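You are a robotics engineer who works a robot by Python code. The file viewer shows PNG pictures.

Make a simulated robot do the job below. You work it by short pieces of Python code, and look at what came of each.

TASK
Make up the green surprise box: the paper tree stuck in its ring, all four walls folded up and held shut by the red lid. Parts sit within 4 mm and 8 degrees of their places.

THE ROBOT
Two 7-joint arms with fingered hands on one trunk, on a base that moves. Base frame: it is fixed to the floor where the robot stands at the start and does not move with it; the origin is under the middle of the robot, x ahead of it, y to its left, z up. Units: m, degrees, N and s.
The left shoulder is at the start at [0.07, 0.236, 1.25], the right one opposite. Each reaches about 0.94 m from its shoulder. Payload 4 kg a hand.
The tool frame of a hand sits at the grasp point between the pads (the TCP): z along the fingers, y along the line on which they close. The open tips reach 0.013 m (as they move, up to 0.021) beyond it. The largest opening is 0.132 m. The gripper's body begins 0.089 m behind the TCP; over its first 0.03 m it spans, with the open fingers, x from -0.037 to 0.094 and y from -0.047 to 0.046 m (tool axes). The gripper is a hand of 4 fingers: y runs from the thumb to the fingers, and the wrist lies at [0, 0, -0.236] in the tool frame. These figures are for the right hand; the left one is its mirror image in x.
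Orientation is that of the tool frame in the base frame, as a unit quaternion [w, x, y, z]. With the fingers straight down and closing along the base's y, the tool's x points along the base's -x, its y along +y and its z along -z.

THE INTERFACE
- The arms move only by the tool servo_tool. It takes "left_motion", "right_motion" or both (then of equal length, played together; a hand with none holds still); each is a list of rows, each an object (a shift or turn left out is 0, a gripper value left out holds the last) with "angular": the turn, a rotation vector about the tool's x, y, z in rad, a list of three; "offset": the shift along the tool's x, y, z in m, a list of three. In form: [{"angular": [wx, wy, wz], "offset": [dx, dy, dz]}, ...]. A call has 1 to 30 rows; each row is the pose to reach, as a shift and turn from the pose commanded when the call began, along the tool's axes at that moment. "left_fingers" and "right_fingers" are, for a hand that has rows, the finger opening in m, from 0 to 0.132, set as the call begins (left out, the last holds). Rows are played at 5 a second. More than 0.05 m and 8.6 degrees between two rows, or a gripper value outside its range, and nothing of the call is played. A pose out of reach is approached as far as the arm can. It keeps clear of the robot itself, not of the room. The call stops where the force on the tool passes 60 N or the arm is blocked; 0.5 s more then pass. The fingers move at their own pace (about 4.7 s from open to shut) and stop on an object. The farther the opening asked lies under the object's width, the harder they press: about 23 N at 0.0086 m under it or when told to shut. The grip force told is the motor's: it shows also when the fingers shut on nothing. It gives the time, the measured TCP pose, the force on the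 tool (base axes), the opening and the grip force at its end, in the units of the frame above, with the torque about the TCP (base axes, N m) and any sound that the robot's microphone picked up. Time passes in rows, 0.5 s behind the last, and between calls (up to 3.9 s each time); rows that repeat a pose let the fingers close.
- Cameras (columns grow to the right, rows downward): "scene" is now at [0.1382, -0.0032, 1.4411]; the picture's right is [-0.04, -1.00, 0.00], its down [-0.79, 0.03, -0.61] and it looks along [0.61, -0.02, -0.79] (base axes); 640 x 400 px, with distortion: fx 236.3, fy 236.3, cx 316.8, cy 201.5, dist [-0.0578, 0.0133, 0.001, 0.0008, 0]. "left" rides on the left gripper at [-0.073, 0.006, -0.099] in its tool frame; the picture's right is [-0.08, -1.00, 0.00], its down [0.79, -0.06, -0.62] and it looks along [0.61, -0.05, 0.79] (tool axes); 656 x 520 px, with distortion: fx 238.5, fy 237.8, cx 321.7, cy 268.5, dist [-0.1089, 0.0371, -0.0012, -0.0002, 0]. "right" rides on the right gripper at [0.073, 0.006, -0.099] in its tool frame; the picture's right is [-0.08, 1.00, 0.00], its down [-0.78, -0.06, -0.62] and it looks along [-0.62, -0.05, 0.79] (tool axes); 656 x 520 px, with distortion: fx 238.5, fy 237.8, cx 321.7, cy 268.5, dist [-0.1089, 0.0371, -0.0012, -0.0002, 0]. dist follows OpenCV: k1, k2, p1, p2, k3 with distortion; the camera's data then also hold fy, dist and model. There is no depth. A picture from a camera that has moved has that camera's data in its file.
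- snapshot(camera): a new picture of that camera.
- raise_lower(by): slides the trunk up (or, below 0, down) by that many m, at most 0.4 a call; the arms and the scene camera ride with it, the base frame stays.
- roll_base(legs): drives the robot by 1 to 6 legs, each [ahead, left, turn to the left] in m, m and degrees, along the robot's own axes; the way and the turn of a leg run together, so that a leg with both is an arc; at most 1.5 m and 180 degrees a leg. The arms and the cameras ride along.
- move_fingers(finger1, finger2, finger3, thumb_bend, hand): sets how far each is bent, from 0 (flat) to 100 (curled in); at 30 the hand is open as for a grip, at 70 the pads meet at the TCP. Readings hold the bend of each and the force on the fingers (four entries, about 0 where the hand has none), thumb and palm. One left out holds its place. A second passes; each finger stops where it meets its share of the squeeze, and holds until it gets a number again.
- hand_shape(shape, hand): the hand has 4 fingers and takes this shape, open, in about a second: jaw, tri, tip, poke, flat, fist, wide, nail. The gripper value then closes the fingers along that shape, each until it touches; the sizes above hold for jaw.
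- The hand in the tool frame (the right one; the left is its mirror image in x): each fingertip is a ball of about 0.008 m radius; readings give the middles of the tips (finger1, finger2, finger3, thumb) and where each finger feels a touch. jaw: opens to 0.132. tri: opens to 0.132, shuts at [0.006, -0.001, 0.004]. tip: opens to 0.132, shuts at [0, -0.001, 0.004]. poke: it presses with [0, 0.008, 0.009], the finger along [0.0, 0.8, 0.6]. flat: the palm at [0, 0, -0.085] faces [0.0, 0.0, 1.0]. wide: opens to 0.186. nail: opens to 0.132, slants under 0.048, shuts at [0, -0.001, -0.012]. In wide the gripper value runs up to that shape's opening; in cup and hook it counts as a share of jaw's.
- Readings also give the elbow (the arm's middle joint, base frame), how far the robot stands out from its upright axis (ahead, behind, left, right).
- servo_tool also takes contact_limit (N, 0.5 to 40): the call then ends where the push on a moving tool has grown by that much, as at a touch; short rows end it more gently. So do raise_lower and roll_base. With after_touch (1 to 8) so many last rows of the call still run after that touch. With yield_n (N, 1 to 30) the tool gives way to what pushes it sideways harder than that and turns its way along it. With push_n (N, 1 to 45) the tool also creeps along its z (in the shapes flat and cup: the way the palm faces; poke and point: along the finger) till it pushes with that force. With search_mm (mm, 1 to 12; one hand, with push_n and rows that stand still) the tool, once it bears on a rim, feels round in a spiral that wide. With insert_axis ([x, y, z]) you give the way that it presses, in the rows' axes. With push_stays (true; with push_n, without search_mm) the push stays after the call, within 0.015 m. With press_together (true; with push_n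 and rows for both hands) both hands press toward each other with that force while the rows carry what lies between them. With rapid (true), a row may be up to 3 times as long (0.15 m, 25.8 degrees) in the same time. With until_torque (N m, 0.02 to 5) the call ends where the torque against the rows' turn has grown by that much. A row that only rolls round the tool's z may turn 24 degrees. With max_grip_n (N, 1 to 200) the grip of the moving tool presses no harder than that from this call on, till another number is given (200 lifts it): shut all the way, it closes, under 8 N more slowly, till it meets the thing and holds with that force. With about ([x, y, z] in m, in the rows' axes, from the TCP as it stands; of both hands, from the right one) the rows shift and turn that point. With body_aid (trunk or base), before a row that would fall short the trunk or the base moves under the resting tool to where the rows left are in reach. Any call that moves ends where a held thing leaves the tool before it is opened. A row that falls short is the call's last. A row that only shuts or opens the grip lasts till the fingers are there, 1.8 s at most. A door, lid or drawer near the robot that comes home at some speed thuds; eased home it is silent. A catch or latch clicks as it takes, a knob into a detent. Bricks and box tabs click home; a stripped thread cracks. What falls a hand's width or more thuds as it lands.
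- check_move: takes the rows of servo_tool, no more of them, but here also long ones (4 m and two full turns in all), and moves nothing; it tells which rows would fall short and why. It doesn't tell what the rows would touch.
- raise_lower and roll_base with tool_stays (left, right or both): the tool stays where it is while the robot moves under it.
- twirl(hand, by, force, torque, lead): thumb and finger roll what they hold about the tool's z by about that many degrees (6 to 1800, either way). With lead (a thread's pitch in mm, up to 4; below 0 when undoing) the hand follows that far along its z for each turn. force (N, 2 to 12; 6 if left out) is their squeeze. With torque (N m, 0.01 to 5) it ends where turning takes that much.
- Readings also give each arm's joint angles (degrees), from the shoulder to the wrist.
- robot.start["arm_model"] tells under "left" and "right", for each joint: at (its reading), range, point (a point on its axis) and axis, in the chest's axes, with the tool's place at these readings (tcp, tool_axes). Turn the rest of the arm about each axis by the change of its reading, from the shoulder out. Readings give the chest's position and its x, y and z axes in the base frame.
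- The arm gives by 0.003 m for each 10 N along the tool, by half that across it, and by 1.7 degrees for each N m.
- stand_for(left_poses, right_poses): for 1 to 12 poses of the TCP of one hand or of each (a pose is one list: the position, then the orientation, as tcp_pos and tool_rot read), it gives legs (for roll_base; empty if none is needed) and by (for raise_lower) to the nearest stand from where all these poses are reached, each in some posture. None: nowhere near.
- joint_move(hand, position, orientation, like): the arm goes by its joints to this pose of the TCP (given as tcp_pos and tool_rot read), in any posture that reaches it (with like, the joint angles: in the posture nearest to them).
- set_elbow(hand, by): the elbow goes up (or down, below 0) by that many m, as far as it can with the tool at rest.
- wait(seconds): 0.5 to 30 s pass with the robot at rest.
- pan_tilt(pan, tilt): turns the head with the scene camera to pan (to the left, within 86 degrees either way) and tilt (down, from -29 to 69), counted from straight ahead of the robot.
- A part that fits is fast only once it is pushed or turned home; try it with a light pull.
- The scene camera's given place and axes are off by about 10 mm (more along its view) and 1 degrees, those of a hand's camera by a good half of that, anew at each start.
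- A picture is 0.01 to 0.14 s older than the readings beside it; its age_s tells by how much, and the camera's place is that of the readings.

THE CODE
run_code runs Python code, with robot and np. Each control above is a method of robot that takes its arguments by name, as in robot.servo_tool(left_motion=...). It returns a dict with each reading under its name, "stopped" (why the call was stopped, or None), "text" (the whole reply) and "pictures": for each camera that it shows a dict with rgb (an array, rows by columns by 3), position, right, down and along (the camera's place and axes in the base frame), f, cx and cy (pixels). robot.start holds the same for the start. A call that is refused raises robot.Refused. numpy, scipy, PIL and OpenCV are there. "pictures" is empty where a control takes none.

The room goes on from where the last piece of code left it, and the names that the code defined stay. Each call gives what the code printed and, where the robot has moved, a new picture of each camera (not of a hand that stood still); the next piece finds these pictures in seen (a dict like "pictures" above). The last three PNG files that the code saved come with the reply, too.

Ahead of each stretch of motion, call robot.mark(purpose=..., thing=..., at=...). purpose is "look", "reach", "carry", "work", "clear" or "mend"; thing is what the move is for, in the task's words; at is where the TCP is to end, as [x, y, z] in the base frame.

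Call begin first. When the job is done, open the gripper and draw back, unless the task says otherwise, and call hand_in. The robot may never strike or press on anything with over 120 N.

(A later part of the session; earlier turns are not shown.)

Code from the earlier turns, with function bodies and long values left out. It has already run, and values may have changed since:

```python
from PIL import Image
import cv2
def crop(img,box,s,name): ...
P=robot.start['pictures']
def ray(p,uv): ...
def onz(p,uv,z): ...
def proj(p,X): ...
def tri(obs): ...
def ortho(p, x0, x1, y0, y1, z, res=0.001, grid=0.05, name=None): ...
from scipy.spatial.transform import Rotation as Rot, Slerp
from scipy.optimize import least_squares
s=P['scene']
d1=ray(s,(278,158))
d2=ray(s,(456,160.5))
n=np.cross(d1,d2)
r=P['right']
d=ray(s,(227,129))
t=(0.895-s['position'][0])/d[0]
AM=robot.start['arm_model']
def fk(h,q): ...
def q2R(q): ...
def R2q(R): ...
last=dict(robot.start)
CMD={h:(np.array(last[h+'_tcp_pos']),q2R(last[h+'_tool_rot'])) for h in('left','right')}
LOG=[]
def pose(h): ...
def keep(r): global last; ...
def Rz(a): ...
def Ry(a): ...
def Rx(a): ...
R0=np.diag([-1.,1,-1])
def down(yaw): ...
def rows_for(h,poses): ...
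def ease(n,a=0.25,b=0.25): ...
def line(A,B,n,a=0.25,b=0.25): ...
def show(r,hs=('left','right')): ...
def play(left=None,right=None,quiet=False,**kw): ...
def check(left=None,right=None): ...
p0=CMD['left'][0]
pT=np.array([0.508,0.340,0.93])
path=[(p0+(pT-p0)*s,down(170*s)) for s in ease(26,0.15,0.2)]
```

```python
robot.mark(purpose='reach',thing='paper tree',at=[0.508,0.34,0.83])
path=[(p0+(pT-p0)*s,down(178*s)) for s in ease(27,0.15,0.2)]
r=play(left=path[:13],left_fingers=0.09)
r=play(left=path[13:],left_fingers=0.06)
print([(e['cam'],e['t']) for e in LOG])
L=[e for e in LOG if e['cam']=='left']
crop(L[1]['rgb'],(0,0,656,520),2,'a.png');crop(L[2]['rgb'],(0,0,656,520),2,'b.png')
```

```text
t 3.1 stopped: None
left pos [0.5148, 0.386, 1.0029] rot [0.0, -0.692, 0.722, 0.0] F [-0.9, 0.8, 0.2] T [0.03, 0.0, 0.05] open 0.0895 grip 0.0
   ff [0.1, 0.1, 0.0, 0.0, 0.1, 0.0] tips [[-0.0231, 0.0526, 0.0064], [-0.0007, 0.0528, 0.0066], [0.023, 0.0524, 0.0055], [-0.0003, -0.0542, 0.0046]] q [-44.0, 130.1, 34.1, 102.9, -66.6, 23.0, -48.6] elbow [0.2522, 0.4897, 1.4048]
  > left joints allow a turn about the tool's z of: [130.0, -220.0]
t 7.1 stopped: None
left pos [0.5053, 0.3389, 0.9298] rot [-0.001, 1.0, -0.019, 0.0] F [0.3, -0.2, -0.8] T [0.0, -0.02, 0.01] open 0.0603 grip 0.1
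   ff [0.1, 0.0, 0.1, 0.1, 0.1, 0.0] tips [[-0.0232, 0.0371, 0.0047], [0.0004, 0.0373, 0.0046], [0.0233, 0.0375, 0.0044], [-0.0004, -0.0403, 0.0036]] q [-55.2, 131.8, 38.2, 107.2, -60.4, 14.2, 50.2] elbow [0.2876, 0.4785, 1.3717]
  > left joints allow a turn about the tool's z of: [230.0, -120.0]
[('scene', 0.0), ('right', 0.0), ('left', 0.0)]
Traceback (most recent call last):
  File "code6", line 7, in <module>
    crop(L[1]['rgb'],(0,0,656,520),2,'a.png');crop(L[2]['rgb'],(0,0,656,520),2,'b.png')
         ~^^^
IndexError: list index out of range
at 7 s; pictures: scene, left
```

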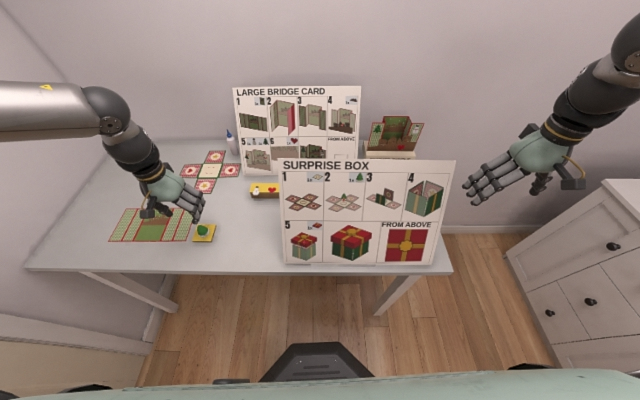

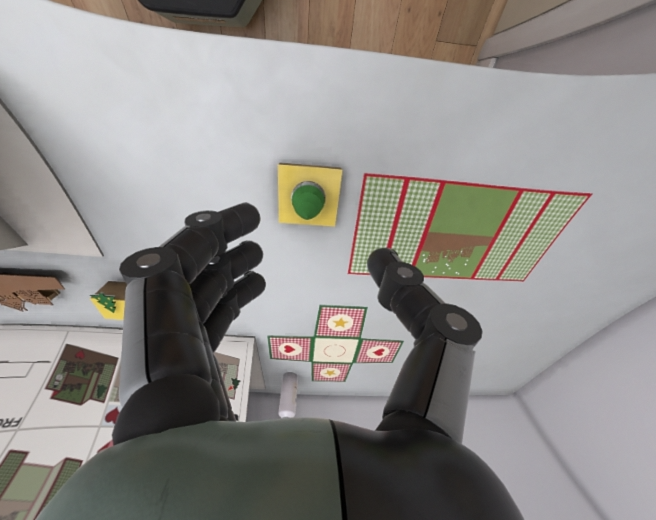

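```python
def snap(c):
    keep(robot.snapshot(camera=c)); return LOG[-1]
L0=LOG[2]; S0=LOG[0]; Rr0=LOG[1]
L1=snap('left'); S1=snap('scene')
print({k:v for k,v in L1.items() if k not in('rgb',)})
crop(L1['rgb'],(265,150,375,240),10,'a.png')
crop(L1['rgb'],(255,295,415,395),9,'b.png')
crop(L0['rgb'],(345,125,425,205),10,'c.png')
```

```text
{'position': array([0.4316, 0.3382, 1.0288]), 'right': array([-0.0392,  0.9992,  0.0029]), 'down': array([0.786 , 0.029 , 0.6176]), 'along': array([ 0.6171,  0.0265, -0.7865]), 'f': 238.5, 'cx': 321.7, 'cy': 268.5, 'fy': 237.8, 'dist': array([-0.1089,  0.0371, -0.0012, -0.0002,  0.    ]), 'model': 'radial', 'age_s': 0.048, 'cam': 'left', 't': 7.1, 'tcp': array([0.5053, 0.3389, 0.9298]), 'R': array([[ 0.9993, -0.038 ,  0.    ],
       [-0.038 , -0.9993,  0.002 ],
       [-0.    , -0.002 , -1.    ]]), 'tips': array([[-0.0232,  0.0371,  0.0047],
       [ 0.0004,  0.0373,  0.0046],
       [ 0.0233,  0.0375,  0.0044],
       [-0.0004, -0.0403,  0.0036]]), 'state': {'stopped': None, 'time': 7.1, 'left_tcp_pos': [0.5053, 0.3389, 0.9298], 'left_tool_rot': [-0.001, 1.0, -0.019, 0.0], 'left_wrist_force': [0.3, -0.2, -0.8], 'left_torque': [0.0, -0.02, 0.01], 'left_opening': 0.0603, 'left_grasp_force': 0.1, 'left_shape': 'jaw', 'left_bend': [52.0, 52.0, 52.0, 52.0], 'left_finger forces': [0.1, 0.0, 0.1, 0.1, 0.1, 0.0], 'left_fingertips': [[-0.0232, 0.0371, 0.0047], [0.0004, 0.0373, 0.0046], [0.0233, 0.0375, 0.0044], [-0.0004, -0.0403, 0.0036]], 'left_joint angles': [-55.2, 131.8, 38.2, 107.2, -60.4, 14.2, 50.2], 'left_elbow': [0.2876, 0.4785, 1.3717], 'right_tcp_pos': [0.4445, -0.4245, 1.0549], 'right_tool_rot': [-0.001, 0.001, 1.0, 0.0], 'right_wrist_force': [0.0, -0.1, -0.3], 'right_torque': [-0.03, 0.02, 0.01], 'right_opening': 0.1319, 'right_grasp_force':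 0.1, 'right_shape': 'jaw', 'right_bend': [30.0, 30.0, 30.0, 30.0], 'right_finger forces': [0.1, 0.0, 0.1, 0.0, 0.1, 0.0], 'right_fingertips': [[0.0228, 0.0737, 0.0048], [-0.0003, 0.0739, 0.0043], [-0.0224, 0.074, 0.0052], [-0.0005, -0.075, 0.0043]], 'right_joint angles': [-16.9, 133.2, 7.7, 114.8, -58.2, 30.9, 43.4], 'right_elbow': [0.1724, -0.485, 1.4702], 'trunk travel left (down, up)': [-0.729, 0.211], 'robot x, y, heading': [-0.0005, 0.0005, 0.2], 'stands out': [0.559, 0.288, 0.567, 0.569], 'chest position': [0.0038, -0.001, 1.251], 'chest axes': [[1.0, 0.0, -0.003], [0.0, 1.0, 0.0001], [0.003, -0.0001, 1.0]], 'head pan, tilt': [-2.1, 52.4], "left joints allow a turn about the tool's z of": [230.0, -120.0], 'taken': ''}}
at 7 s; pictures: a.png, b.png, c.png
```

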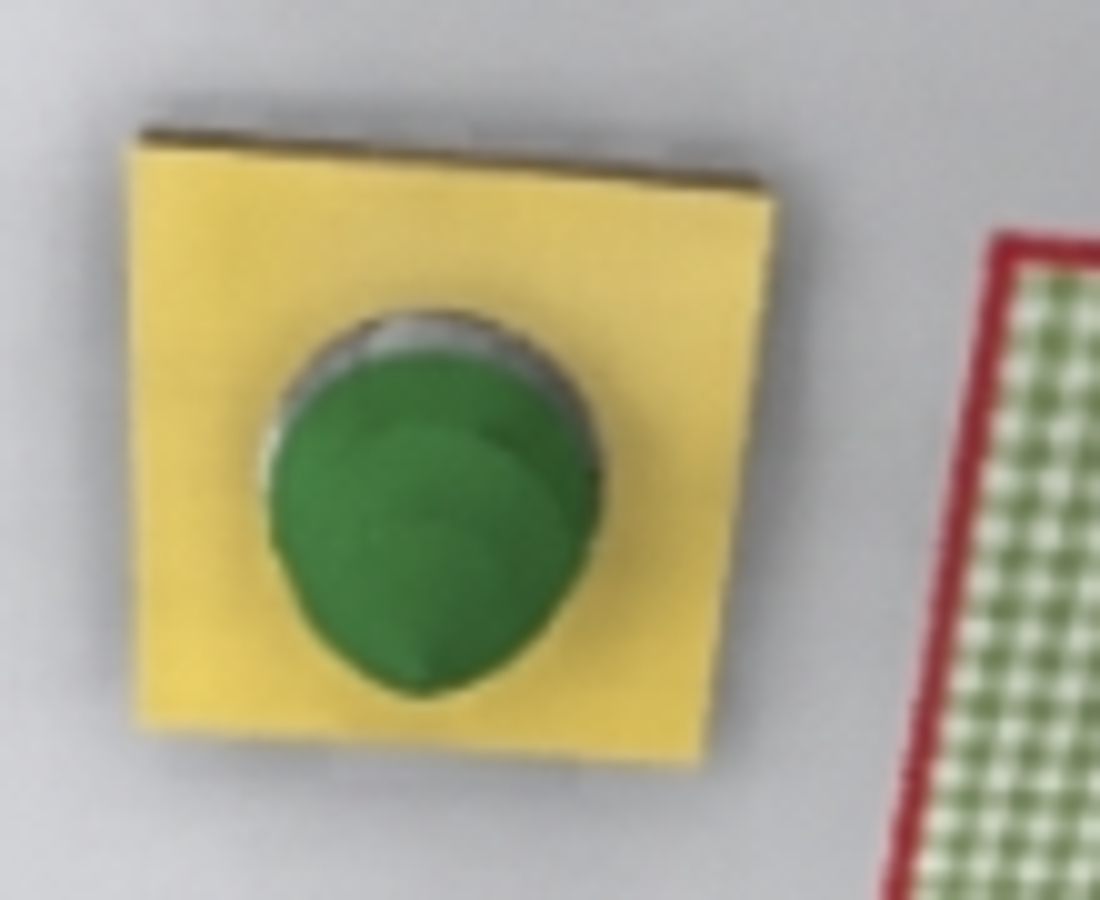

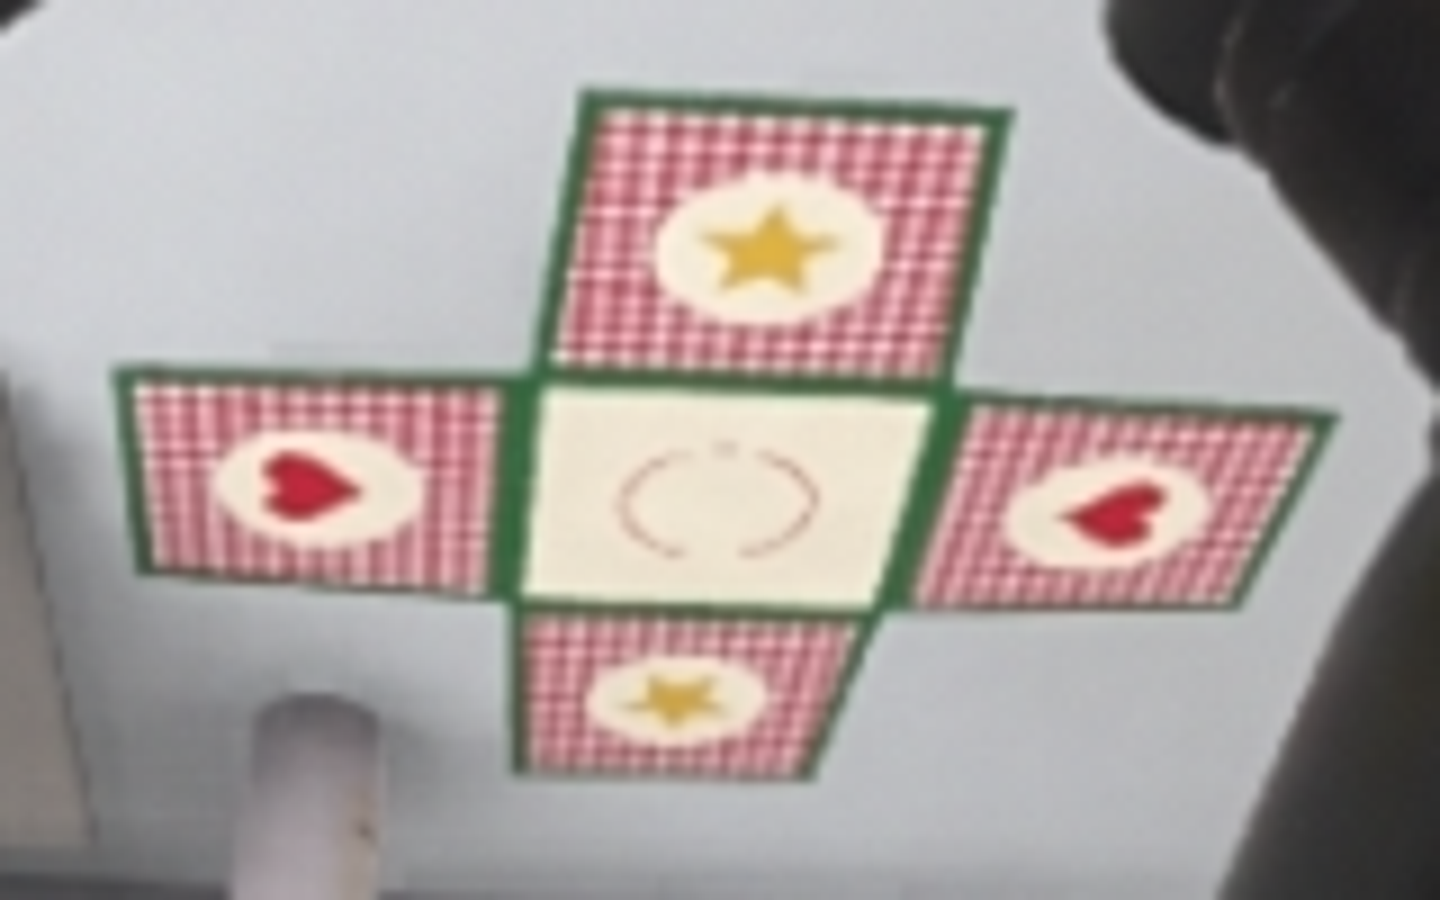

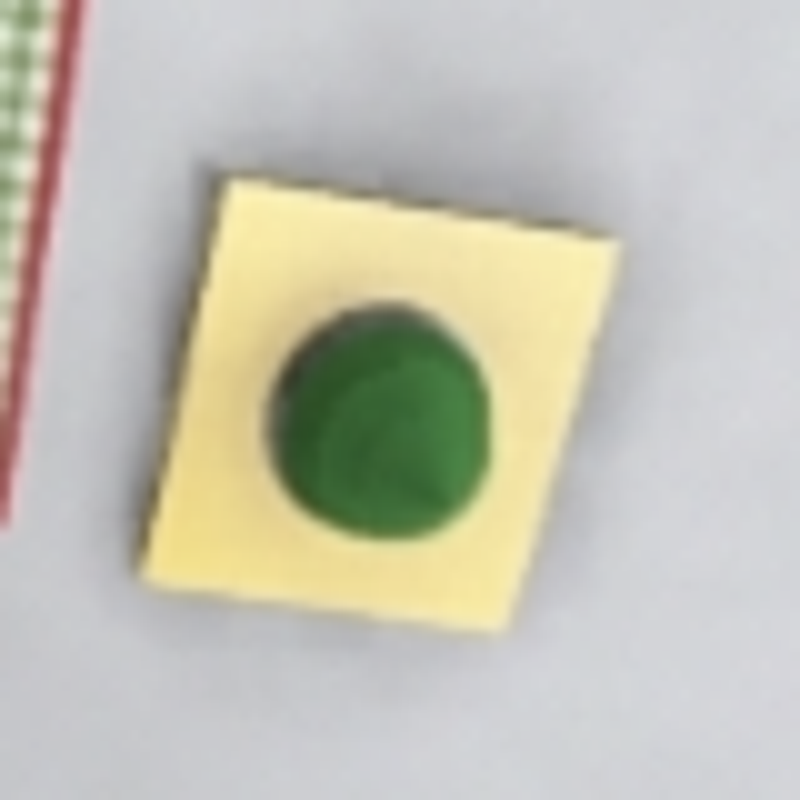

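```python
from scipy.ndimage import map_coordinates
def Kof(p): return np.array([[p['f'],0,p['cx']],[0,p['fy'],p['cy']],[0,0,1]])
def und(p,uv): return cv2.undistortPointsIter(np.array(uv,float).reshape(-1,1,2),Kof(p),np.array(p['dist']),None,None,(3,100,1e-10)).reshape(-1,2)
def dis(p,n):
    n=np.array(n);a=n[...,0];b=n[...,1];k1,k2,p1,p2,k3=p['dist'];r2=a*a+b*b;f=1+k1*r2+k2*r2**2+k3*r2**3
    return np.stack([(a*f+2*p1*a*b+p2*(r2+2*a*a))*p['f']+p['cx'],(b*f+p1*(r2+2*b*b)+2*p2*a*b)*p['fy']+p['cy']],-1)
def fitedge(p,a,b,w=2.0,m=0.12):
    na,nb=und(p,[a,b]);d=nb-na;Ln=np.linalg.norm(d);d/=Ln;nn=np.array([-d[1],d[0]])
    img=p['rgb'].astype(float);pts=[]
    for t in np.linspace(m,1-m,max(8,int(Ln*p['f']*0.7))):
        o=np.arange(-w-1,w+1.01,0.1)/p['f']
        q=na+d*Ln*t+o[:,None]*nn;uv=dis(p,q)
        v=np.stack([map_coordinates(img[...,c],[uv[:,1],uv[:,0]],order=1,mode='nearest') for c in range(3)],-1)
        g=np.linalg.norm(v[20:]-v[:-20],axis=1)+np.linalg.norm(v[15:-5]-v[5:-15],axis=1)
        g2=np.maximum(g-0.8*g.max(),0)
        pts.append(na+d*Ln*t+nn*(g2@o[10:-10])/g2.sum())
    pts=np.array(pts)
    vx,vy,x0,y0=cv2.fitLine((pts*p['f']).astype(np.float32),cv2.DIST_HUBER,0.3,0.001,0.001).ravel()
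    return np.cross([x0/p['f'],y0/p['f'],1],[x0/p['f']+vx,y0/p['f']+vy,1])
def fitpoly(p,cs,w=2.0,closed=True):
    cs=np.array(cs,float);n=len(cs)
    ls=[fitedge(p,cs[i],cs[(i+1)%n],w) for i in range(n if closed else n-1)]
    out=[]
    for i in (range(n) if closed else range(1,n-1)):
        x=np.cross(ls[i-1],ls[i]);out.append(dis(p,x[:2]/x[2]))
    return np.array(out)
OBS=[]
def add(p,names,uvs):
    for n_,uv in zip(names,uvs): OBS.append((p,n_,np.array(uv,float)))
    print(p['cam'],p['t'],names,np.round(uvs,1).tolist())
# order: near-left, near-right, far-right, far-left
bn=['b_nl','b_nr','b_fr','b_fl'];pn=['p_nl','p_nr','p_fr','p_fl']
add(L0,bn,fitpoly(L0,[(183.5,164),(345.5,177.5),(360,83),(162.5,60.5)],1.3))
add(L1,bn,fitpoly(L1,[(592,193.5),(363.5,172.5),(347,274),(524.5,281)],1.3)[[0,1,2,3]])
add(S0,bn,[(107.2,241.2),(186.3,240.7),(197.2,207.2),(125.5,207.9)])
add(L0,pn,fitpoly(L0,[(358.7,182.7),(395.2,187.9),(406.9,148.6),(367.2,142.3)],1.3))
add(L1,pn,fitpoly(L1,[(342.2,169.2),(277.3,163.8),(278,222.3),(335,226.5)],1.3))
add(S0,pn,[(191.5,240.8),(210.8,240.6),(215.4,223.7),(197,223.8)])
add(L0,['n_nl','n_nr'],[(338,15.2),(396.3,25.2)])
netn=['n_nl','n_nr','n_cnr','n_rn','n_rf','n_cfr','n_fr','n_fl','n_cfl','n_lf','n_ln','n_cnl']
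c=np.array([(1017,106),(580,87),(535,372),(111,365),(135,575),(509,602),(511,778),(815,784),(886,612),(1241,611),(1343,411),(954,388)])/9+[254.5,294.5]
add(L1,netn,fitpoly(L1,c,1.0))
c=np.array([(644,518),(780,516),(825,404),(968,398),(991,302),(862,301),(882,211),(765,214),(723,305),(592,310),(547,404),(682,408)])/7+[99.5,119.5]
add(S0,netn,c)
for n_ in bn+pn+['n_nl','n_nr']:
    print(n_,tri([(p,uv) for p,m,uv in OBS if m==n_ and p['cam']=='left']))
```

```text
left 0.0 ['b_nl', 'b_nr', 'b_fr', 'b_fl'] [[184.3, 163.8], [344.9, 177.5], [359.5, 83.0], [161.9, 60.4]]
left 7.1 ['b_nl', 'b_nr', 'b_fr', 'b_fl'] [[592.7, 193.1], [363.8, 172.7], [347.1, 273.3], [523.3, 281.3]]
scene 0.0 ['b_nl', 'b_nr', 'b_fr', 'b_fl'] [[107.2, 241.2], [186.3, 240.7], [197.2, 207.2], [125.5, 207.9]]
left 0.0 ['p_nl', 'p_nr', 'p_fr', 'p_fl'] [[358.8, 182.8], [395.1, 188.0], [406.7, 148.9], [367.3, 142.5]]
left 7.1 ['p_nl', 'p_nr', 'p_fr', 'p_fl'] [[342.0, 169.1], [277.2, 164.0], [278.4, 222.2], [334.6, 226.0]]
scene 0.0 ['p_nl', 'p_nr', 'p_fr', 'p_fl'] [[191.5, 240.8], [210.8, 240.6], [215.4, 223.7], [197.0, 223.8]]
left 0.0 ['n_nl', 'n_nr'] [[338.0, 15.2], [396.3, 25.2]]
left 7.1 ['n_nl', 'n_nr', 'n_cnr', 'n_rn', 'n_rf', 'n_cfr', 'n_fr', 'n_fl', 'n_cfl', 'n_lf', 'n_ln', 'n_cnl'] [[367.2, 306.3], [319.1, 304.4], [313.2, 336.2], [266.8, 334.9], [269.6, 358.7], [310.9, 361.7], [311.2, 381.1], [344.6, 381.7], [352.6, 362.8], [392.2, 362.5], [404.1, 340.0], [360.3, 337.8]]
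scene 0.0 ['n_nl', 'n_nr', 'n_cnr', 'n_rn', 'n_rf', 'n_cfr', 'n_fr', 'n_fl', 'n_cfl', 'n_lf', 'n_ln', 'n_cnl'] [[191.5, 193.5], [210.9, 193.2], [217.4, 177.2], [237.8, 176.4], [241.1, 162.6], [222.6, 162.5], [225.5, 149.6], [208.8, 150.1], [202.8, 163.1], [184.1, 163.8], [177.6, 177.2], [196.9, 177.8]]
b_nl (array([0.4965, 0.6368, 0.799 ]), [0.0085, 0.0085])
b_nr (array([0.4896, 0.387 , 0.8055]), [0.008, 0.008])
b_fr (array([0.6111, 0.3839, 0.8037]), [0.0075, 0.0075])
b_fl (array([0.6195, 0.6313, 0.8014]), [0.0086, 0.0086])
p_nl (array([0.4854, 0.3658, 0.814 ]), [0.0077, 0.0077])
p_nr (array([0.4826, 0.31  , 0.8195]), [0.0069, 0.0069])
p_fr (array([0.539 , 0.3067, 0.8166]), [0.0065, 0.0065])
p_fl (array([0.5425, 0.3631, 0.813 ]), [0.0074, 0.0074])
n_nl (array([0.6717, 0.4187, 0.8012]), [0.0074, 0.0074])
n_nr (array([0.6682, 0.351 , 0.8028]), [0.0067, 0.0067])
at 7 s; pictures: none, as the robot has not moved
```

```python
CAL={c:np.zeros(6) for c in('left','right','scene')}
def corr(p,cal=None,extra=None):
    c=(cal or CAL)[p['cam']]
    Rc=np.array([p['right'],p['down'],p['along']]).T
    q=dict(p);q['position']=p['position']+Rc@c[:3]
    Rn=Rc@Rot.from_rotvec(c[3:]).as_matrix()
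    if extra is None: extra=p.get('extra')
    if extra is not None:
        q['position']=q['position']+extra[:3];Rn=Rot.from_rotvec(extra[3:]).as_matrix()@Rn
    q['right'],q['down'],q['along']=Rn.T
    return q
def pj(p,X):
    Xc=(np.atleast_2d(X)-p['position'])@np.array([p['right'],p['down'],p['along']]).T
    return dis(p,Xc[:,:2]/Xc[:,2:])
TIPOBS=[]
def BA(OBS,zprior=None,verbose=True):
    names=sorted({n for _,n,_ in OBS});pics=list({id(p):p for p,_,_ in OBS}.values())
    cams=['left','right','scene']
    groups=sorted({n.split('_')[0] for n in names})
    X0=[]
    for n in names:
        p,_,uv=[o for o in OBS if o[1]==n][0];X0.append(onz(corr(p),uv,0.803)[:2])
    x0=np.r_[np.concatenate([CAL[c] for c in cams]),np.full(len(groups),0.803),np.ravel(X0),np.zeros(6*len(pics))]
    idx=[( [names.index(n) for q,n,_ in OBS if q is p],np.array([uv for q,n,uv in OBS if q is p])) for p in pics]
    gi=[groups.index(n.split('_')[0]) for n in names]
    def un(x):
        cal={c:x[6*i:6*i+6] for i,c in enumerate(cams)};z=x[18:18+len(groups)]
        k=18+len(groups);X=np.c_[x[k:k+2*len(names)].reshape(-1,2),z[gi]]
        return cal,z,X,x[k+2*len(names):].reshape(-1,6)
    def res(x):
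        cal,z,X,ex=un(x);r=[]
        for p,(ii,uv),e in zip(pics,idx,ex):
            r.append(((pj(corr(p,cal,e),X[ii])-uv)/0.35).ravel())
            r.append(e/np.r_[[0.0003]*3,[0.0012]*3])
        for c in cams:
            s_=1 if c=='scene' else 0.6
            r.append(cal[c]/np.r_[0.007,0.007,0.01,[0.012]*3]/s_)
        for p,Xt,uv in TIPOBS:
            r.append((pj(corr(p,cal,np.zeros(6)),p['tcp']+p['R']@Xt)[0]-uv)/1.2)
        if 'n' in groups and 'b' in groups: r.append([(z[groups.index('n')]-z[groups.index('b')])/0.001])
        if zprior: r.append([(z[groups.index(zprior[0])]-zprior[1])/zprior[2]])
        return np.concatenate(r)
    so=least_squares(res,x0,x_scale=0.001,loss='soft_l1',f_scale=2)
    cal,z,X,ex=un(so.x)
    sd=np.sqrt(np.diag(np.linalg.inv(so.jac.T@so.jac)))
    for c in cams: CAL[c]=cal[c].copy()
    for p,e in zip(pics,ex): p['extra']=e
    if verbose:
        print('rms',np.sqrt(np.mean(so.fun**2)));print(CAL);print(sd[:18]);print(dict(zip(groups,z)),sd[18:18+len(groups)])
    return dict(zip(names,X))
PT=BA(OBS)
for k,v in PT.items():print(k,v)
def overlay(p,pts,box,s,name,rad=None,lines=None):
    im=Image.fromarray(p['rgb']).crop(box);im=np.array(im.resize((int(im.width*s),int(im.height*s)),Image.BICUBIC))
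    f=lambda X:((pj(p,X)+0.5-box[:2])*s-0.5)
    for X in pts:
        uv=f(X)[0];cv2.circle(im,tuple(int(round(a)) for a in uv),2,(0,255,255),-1)
        if rad:
            d=X-p['position'];d/=np.linalg.norm(d);a=np.cross(d,[0.3,0.5,0.1]);a/=np.linalg.norm(a);b=np.cross(d,a)
            t=np.linspace(0,6.283,40);cv2.polylines(im,[np.round(f(X+rad*(np.cos(t)[:,None]*a+np.sin(t)[:,None]*b))).astype(np.int32)],True,(0,255,255),1)
    for l in lines or []:
        l=np.array(l);l=np.concatenate([np.linspace(l[i],l[i+1],8) for i in range(len(l)-1)])
        cv2.polylines(im,[np.round(f(l)).astype(np.int32)],False,(0,100,255),1)
    if name: Image.fromarray(im).save(name)
    return im
def tipsW(p): return p['tcp']+p['tips']@p['R'].T
overlay(corr(L1),tipsW(L1),(180,180,450,330),5,'a.png',0.008)
overlay(corr(L0),tipsW(L0),(120,180,500,330),4,'b.png',0.008);
```

```text
rms 0.35630003122707155
{'left': array([ 0.0044, -0.004 , -0.0052,  0.0044,  0.0033, -0.0017]), 'right': array([-0.,  0., -0.,  0., -0.,  0.]), 'scene': array([-0.0003, -0.0011, -0.0011, -0.0111,  0.0065,  0.0019])}
[0.0008 0.0032 0.0041 0.0031 0.0041 0.0048 0.0042 0.0042 0.006  0.0072
 0.0072 0.0072 0.0039 0.0044 0.0057 0.0043 0.0048 0.0055]
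{'b': np.float64(0.7912899414393526), 'n': np.float64(0.7908866527647992), 'p': np.float64(0.7989614522298565)} [0.0059 0.0059 0.0058]
b_fl [0.6228 0.6406 0.7913]
b_fr [0.6174 0.3847 0.7913]
b_nl [0.495  0.6435 0.7913]
b_nr [0.4898 0.3874 0.7913]
n_cfl [0.8356 0.4198 0.7909]
n_cfr [0.8342 0.3406 0.7909]
n_cnl [0.756  0.4223 0.7909]
n_cnr [0.7541 0.3435 0.7909]
n_fl [0.9123 0.413  0.7909]
n_fr [0.9115 0.3426 0.7909]
n_lf [0.8348 0.4962 0.7909]
n_ln [0.7618 0.4994 0.7909]
n_nl [0.6795 0.4211 0.7909]
n_nr [0.6774 0.3505 0.7909]
n_rf [0.8281 0.2641 0.7909]
n_rn [0.7546 0.2666 0.7909]
p_fl [0.546  0.3626 0.799 ]
p_fr [0.5436 0.3021 0.799 ]
p_nl [0.4855 0.3651 0.799 ]
p_nr [0.483  0.3045 0.799 ]
at 7 s; pictures: a.png, b.png
```

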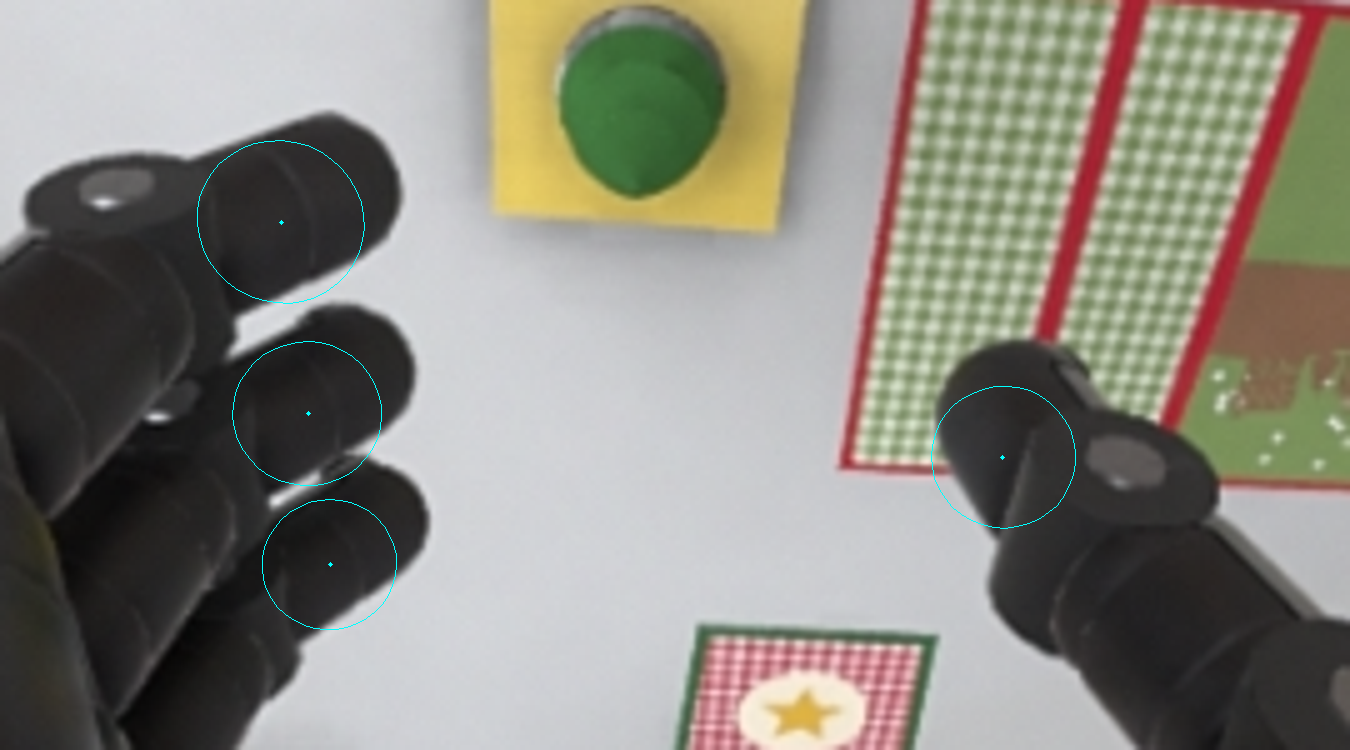

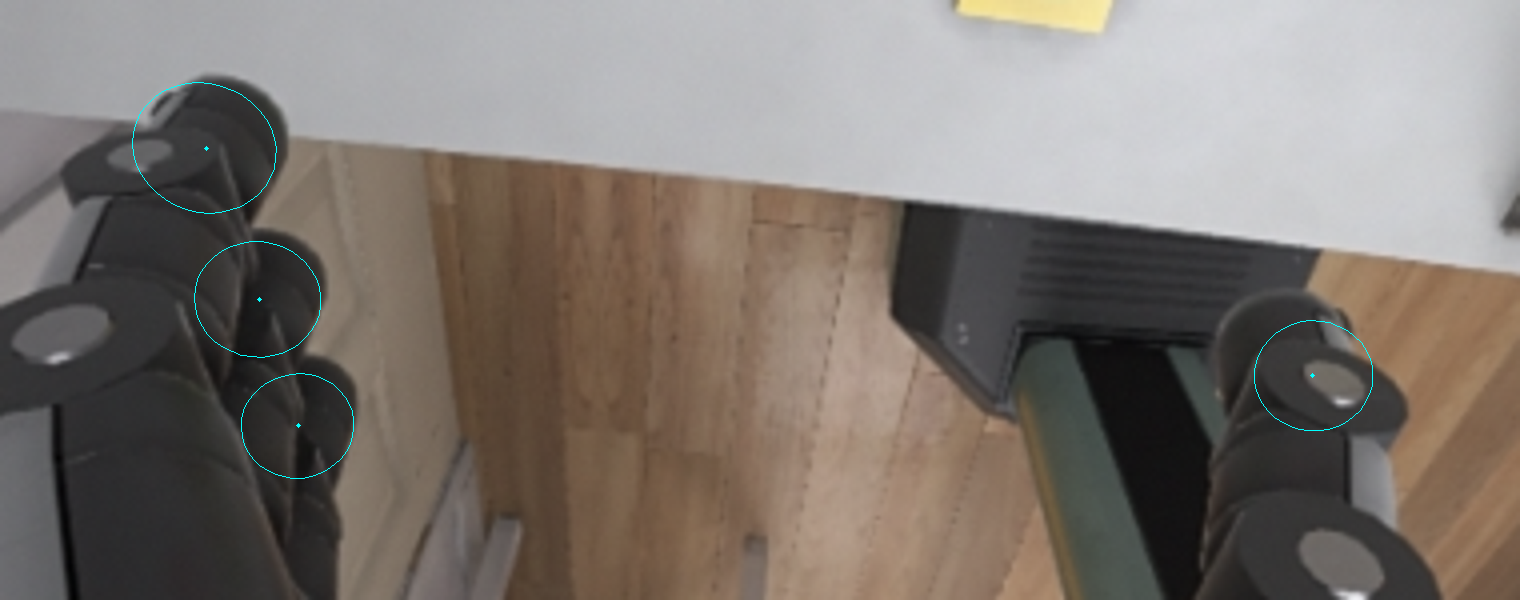

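```python
print(tri([(corr(L1),(306.5,218.3)),(corr(L0),(390,175)),(corr(S0),(198.2,225))]))
print(tri([(corr(L1),(306.5,218.3)),(corr(L0),(390,175))]))
def circ(c,r,n=24):
    t=np.linspace(0,2*np.pi,n+1);return np.array(c)+r*np.c_[np.cos(t),np.sin(t),0*t]
cT=np.mean([PT[n] for n in pn],0);print(cT)
ls=[circ(cT+[0,0,0.002],0.017),circ(cT+[0,0,0.013],0.016),circ(cT+[0,0,0.028],0.0128),circ(cT+[0,0,0.04],0.009)]
a=overlay(corr(L1),[cT+[0,0,0.058]],(275,165,345,235),10,None,lines=ls)
b=overlay(corr(L0),[cT+[0,0,0.058]],(358,142,408,192),14,None,lines=ls)
Image.fromarray(np.hstack([a,b])).save('a.png')
overlay(corr(S1),[cT+[0,0,0.058]],(187,217,217,247),22,'b.png',lines=ls)
crop(S1['rgb'],(322,168,372,218),18,'c.png')
```

```text
(array([0.5145, 0.3331, 0.8441]), [0.0017, 0.0011, 0.0017])
(array([0.5151, 0.3335, 0.8467]), [0.0008, 0.0008])
[0.5145 0.3336 0.799 ]
at 7 s; pictures: a.png, b.png, c.png
```

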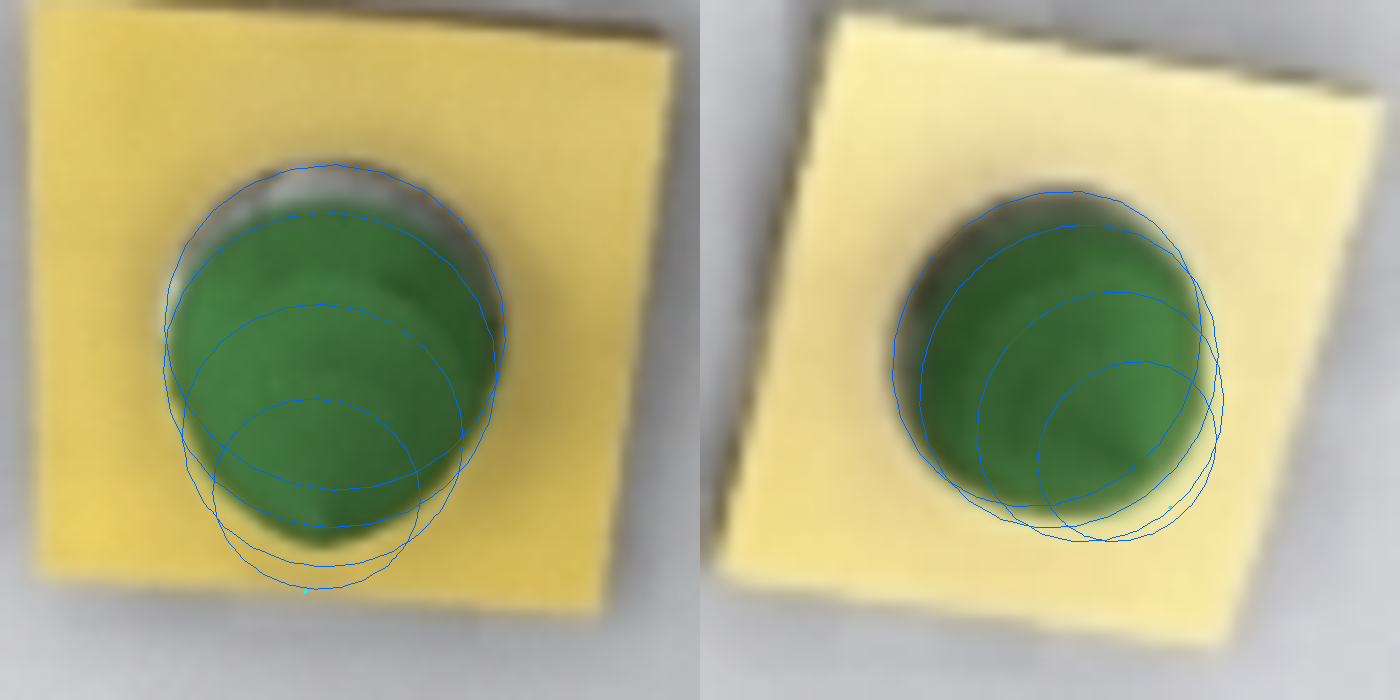

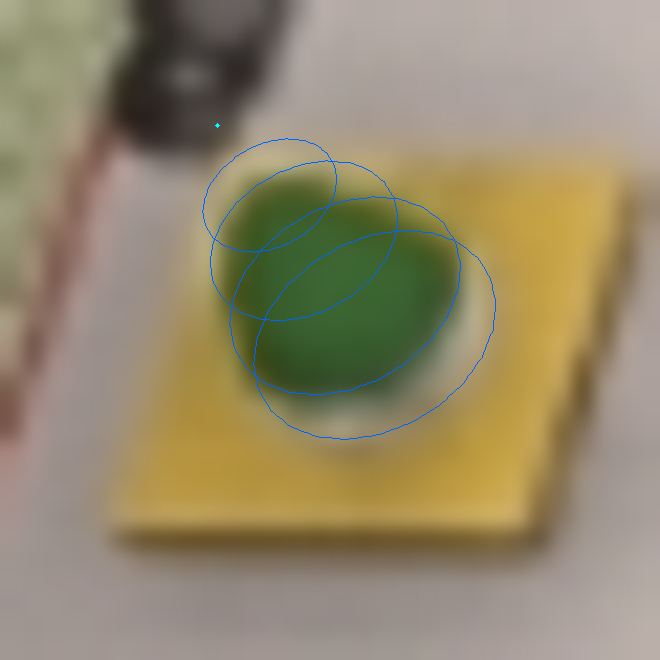

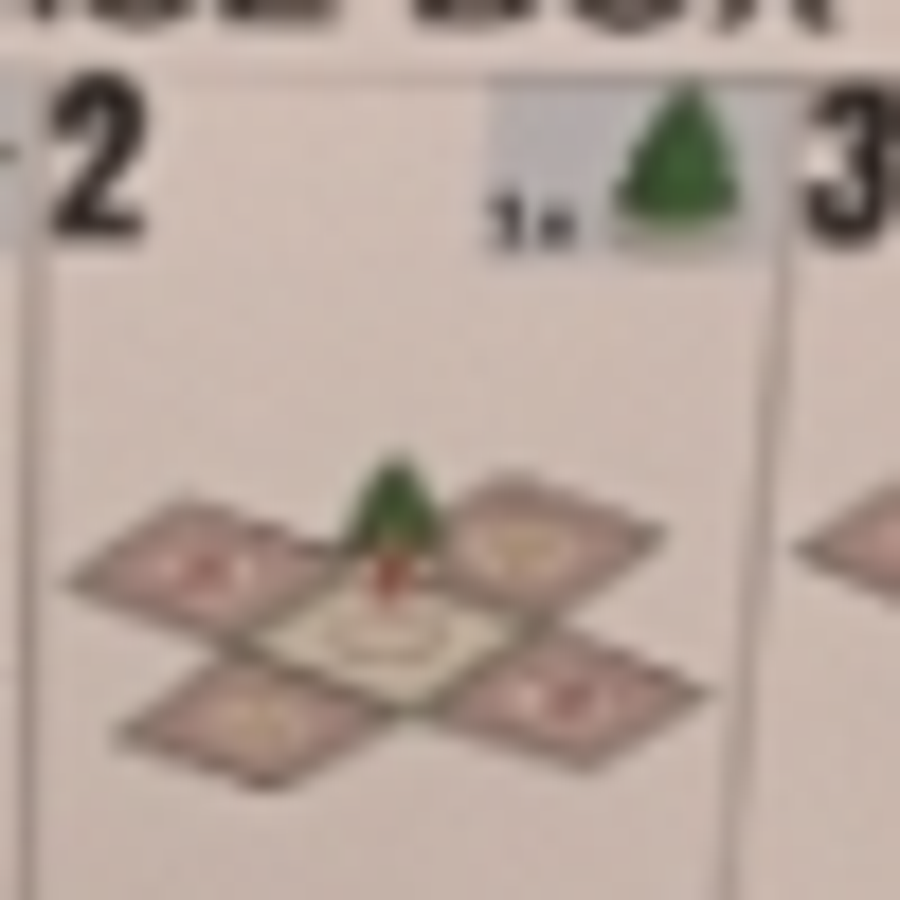

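```python
def toolplane(p,uv,ax,val):
    q=corr(p);d=p['R'].T@ray(q,uv);o=p['R'].T@(q['position']-p['tcp'])
    return o+d*(val-o[ax])/d[ax]
for p,l in((L0,[((135,262),-0.033),((155,218),-0.032),((455,321),-0.011),((453,275),-0.010)]),(L1,[((148,260),-0.033),((203,217),-0.032),((456,321),-0.011),((405,272),-0.010)])):
    for uv,x in l: print(toolplane(p,uv,0,x))
    print(p['tips'])
crop(S1['rgb'],(100,110,230,250),8,'a.png')
im=(255*(L1['rgb']/255.)**0.5).astype(np.uint8)
crop(im,(100,180,500,450),3.5,'b.png')
```

```text
[-0.033   0.0573 -0.0448]
[-0.032   0.0687 -0.0139]
[-0.011  -0.0544 -0.042 ]
[-0.01   -0.0683 -0.0109]
[[-0.023   0.0743  0.0053]
 [-0.0003  0.0734  0.0051]
 [ 0.0232  0.0736  0.005 ]
 [ 0.0002 -0.0762  0.0037]]
[-0.033   0.0518 -0.0409]
[-0.032   0.0472 -0.0069]
[-0.011  -0.061  -0.0405]
[-0.01   -0.0485 -0.0085]
[[-0.0232  0.0371  0.0047]
 [ 0.0004  0.0373  0.0046]
 [ 0.0233  0.0375  0.0044]
 [-0.0004 -0.0403  0.0036]]
at 7 s; pictures: a.png, b.png
```

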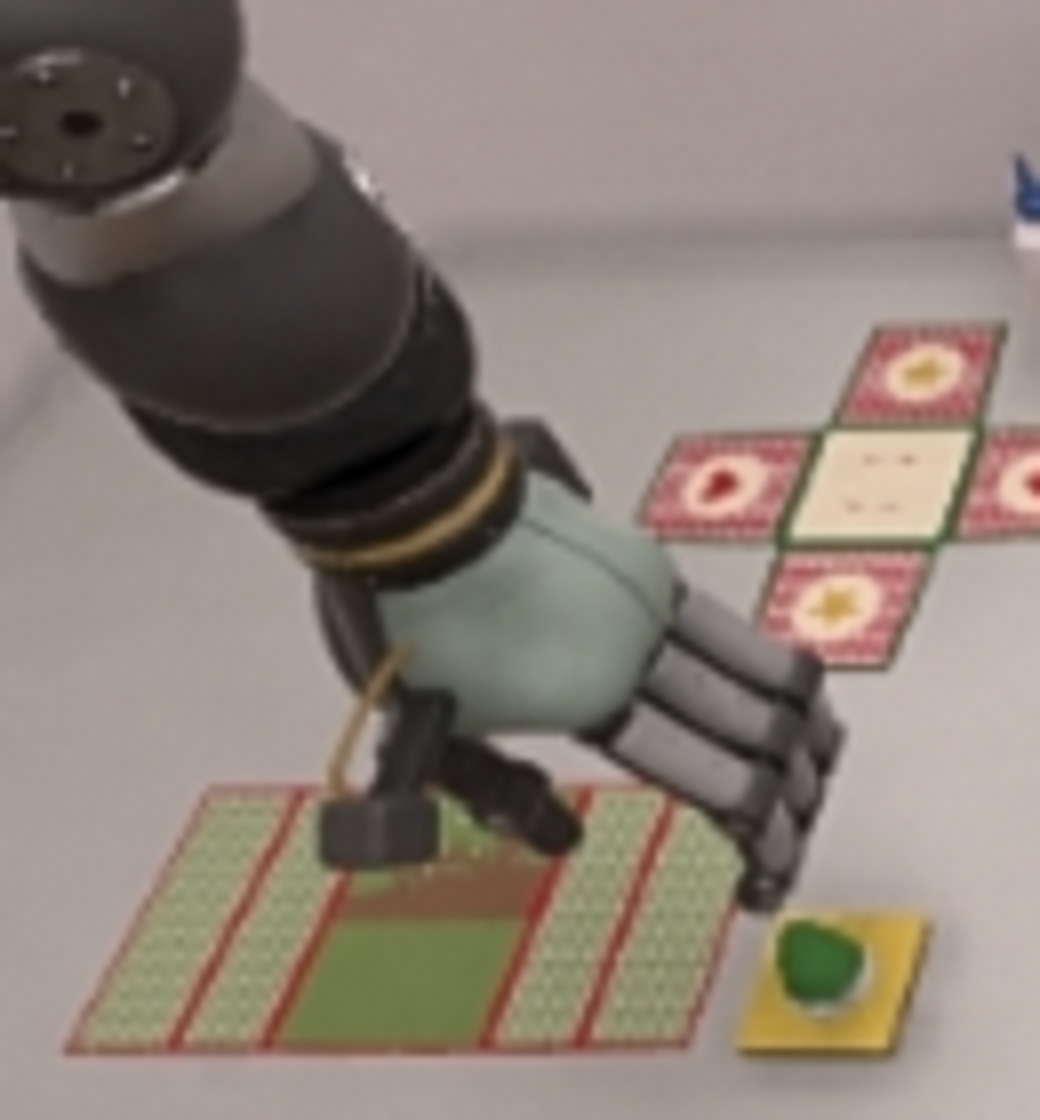

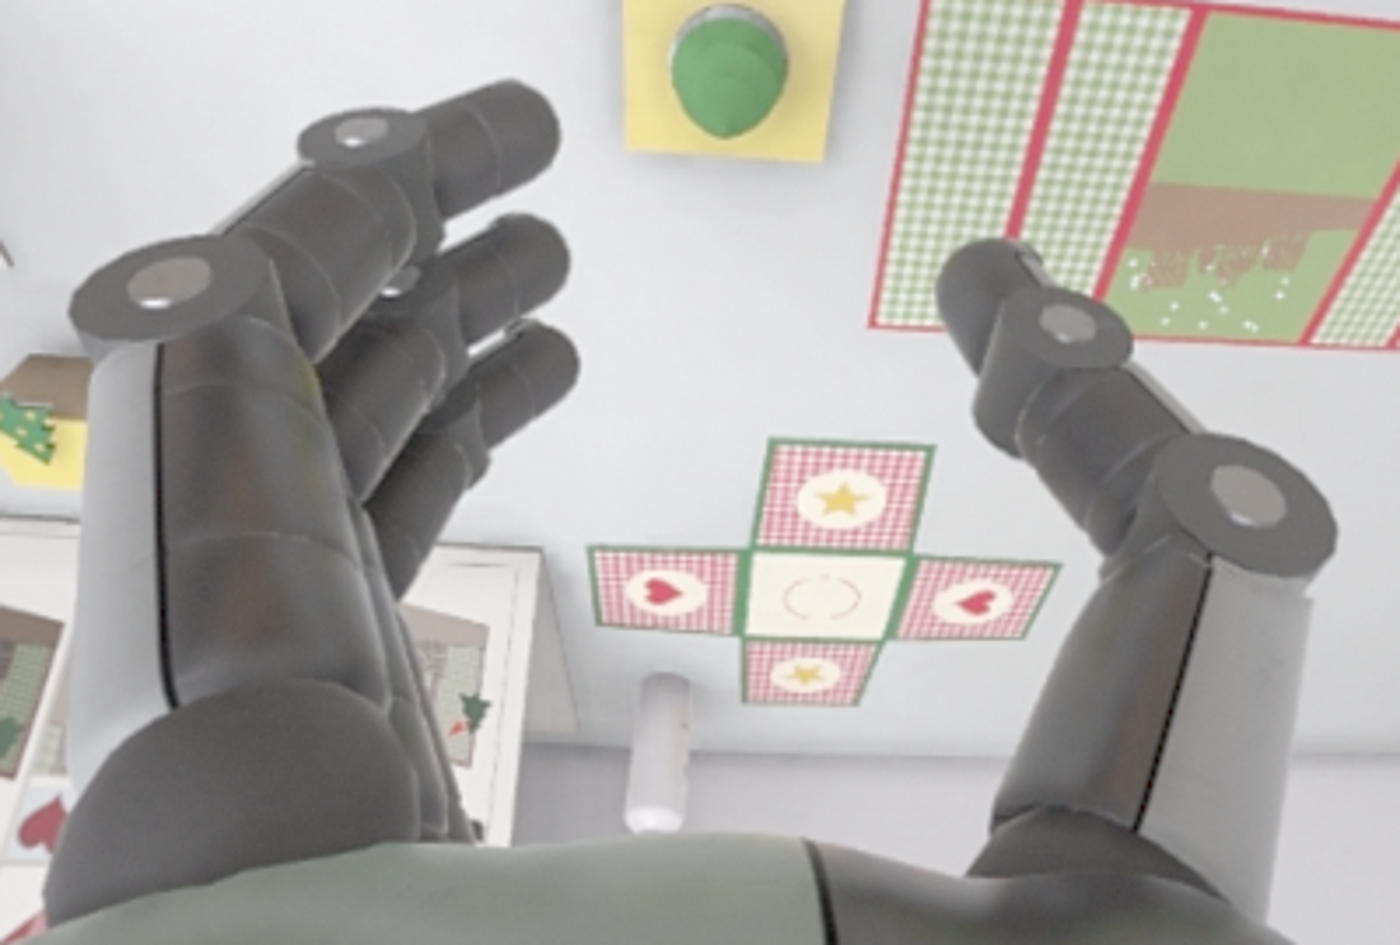

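```python
robot.mark(purpose='reach',thing='paper tree',at=[0.5147,0.3323,0.828])
r=keep(robot.hand_shape(shape='tip',hand='left'));show(r,['left'])
A=CMD['left'];B=(np.array([0.5147,0.3323,0.830]),down(178))
n=13;ss=ease(n,0.2,0.5)
path=[(np.r_[A[0][:2]+(B[0]-A[0])[:2]*min(1,s*1.6),A[0][2]+(B[0]-A[0])[2]*s],B[1]) for s in ss]
r=play(left=path,left_fingers=0.048)
L2=snap('left')
cT=np.array([0.5147,0.3335,0.799])
ls=[circ(cT+[0,0,0.001],0.017),circ(cT+[0,0,0.010],0.016),circ(cT+[0,0,0.021],0.0128),[PT[n] for n in pn+pn[:1]],[PT[n] for n in bn+bn[:1]]]
overlay(corr(L2),[cT+[0,0,0.047]],(200,160,460,360),5,'a.png',lines=ls);
```

```text
t 8.0 stopped: None
left pos [0.5055, 0.3389, 0.9299] rot [-0.001, 1.0, -0.019, 0.0] F [-0.2, 0.1, -0.5] T [0.03, -0.02, 0.01] open 0.1285 grip 0.0
   ff [0.1, 0.1, 0.0, 0.1, 0.0, 0.0] tips [[-0.022, 0.0983, -0.0079], [0.0007, 0.0732, 0.0048], [0.0231, 0.0982, -0.0081], [-0.0001, -0.0718, 0.0053]] q [-55.2, 131.8, 38.2, 107.2, -60.4, 14.2, 50.2] elbow [0.2876, 0.4785, 1.3717]
t 10.9 stopped: None
left pos [0.5121, 0.3324, 0.8312] rot [-0.001, 1.0, -0.019, 0.0] F [0.0, 0.7, -0.2] T [0.0, 0.01, -0.03] open 0.0478 grip 0.1
   ff [0.0, 0.0, 0.0, 0.0, 0.0, 0.0] tips [[-0.0228, 0.1036, -0.0123], [-0.0007, 0.0314, 0.005], [0.0227, 0.1029, -0.0124], [0.0003, -0.0339, 0.0032]] q [-66.1, 139.2, 31.0, 101.5, -45.2, 9.6, 53.0] elbow [0.3335, 0.4487, 1.3361]
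  > left joints allow a turn about the tool's z of: [230.0, -120.0]
at 11 s; pictures: scene, left, a.png
```

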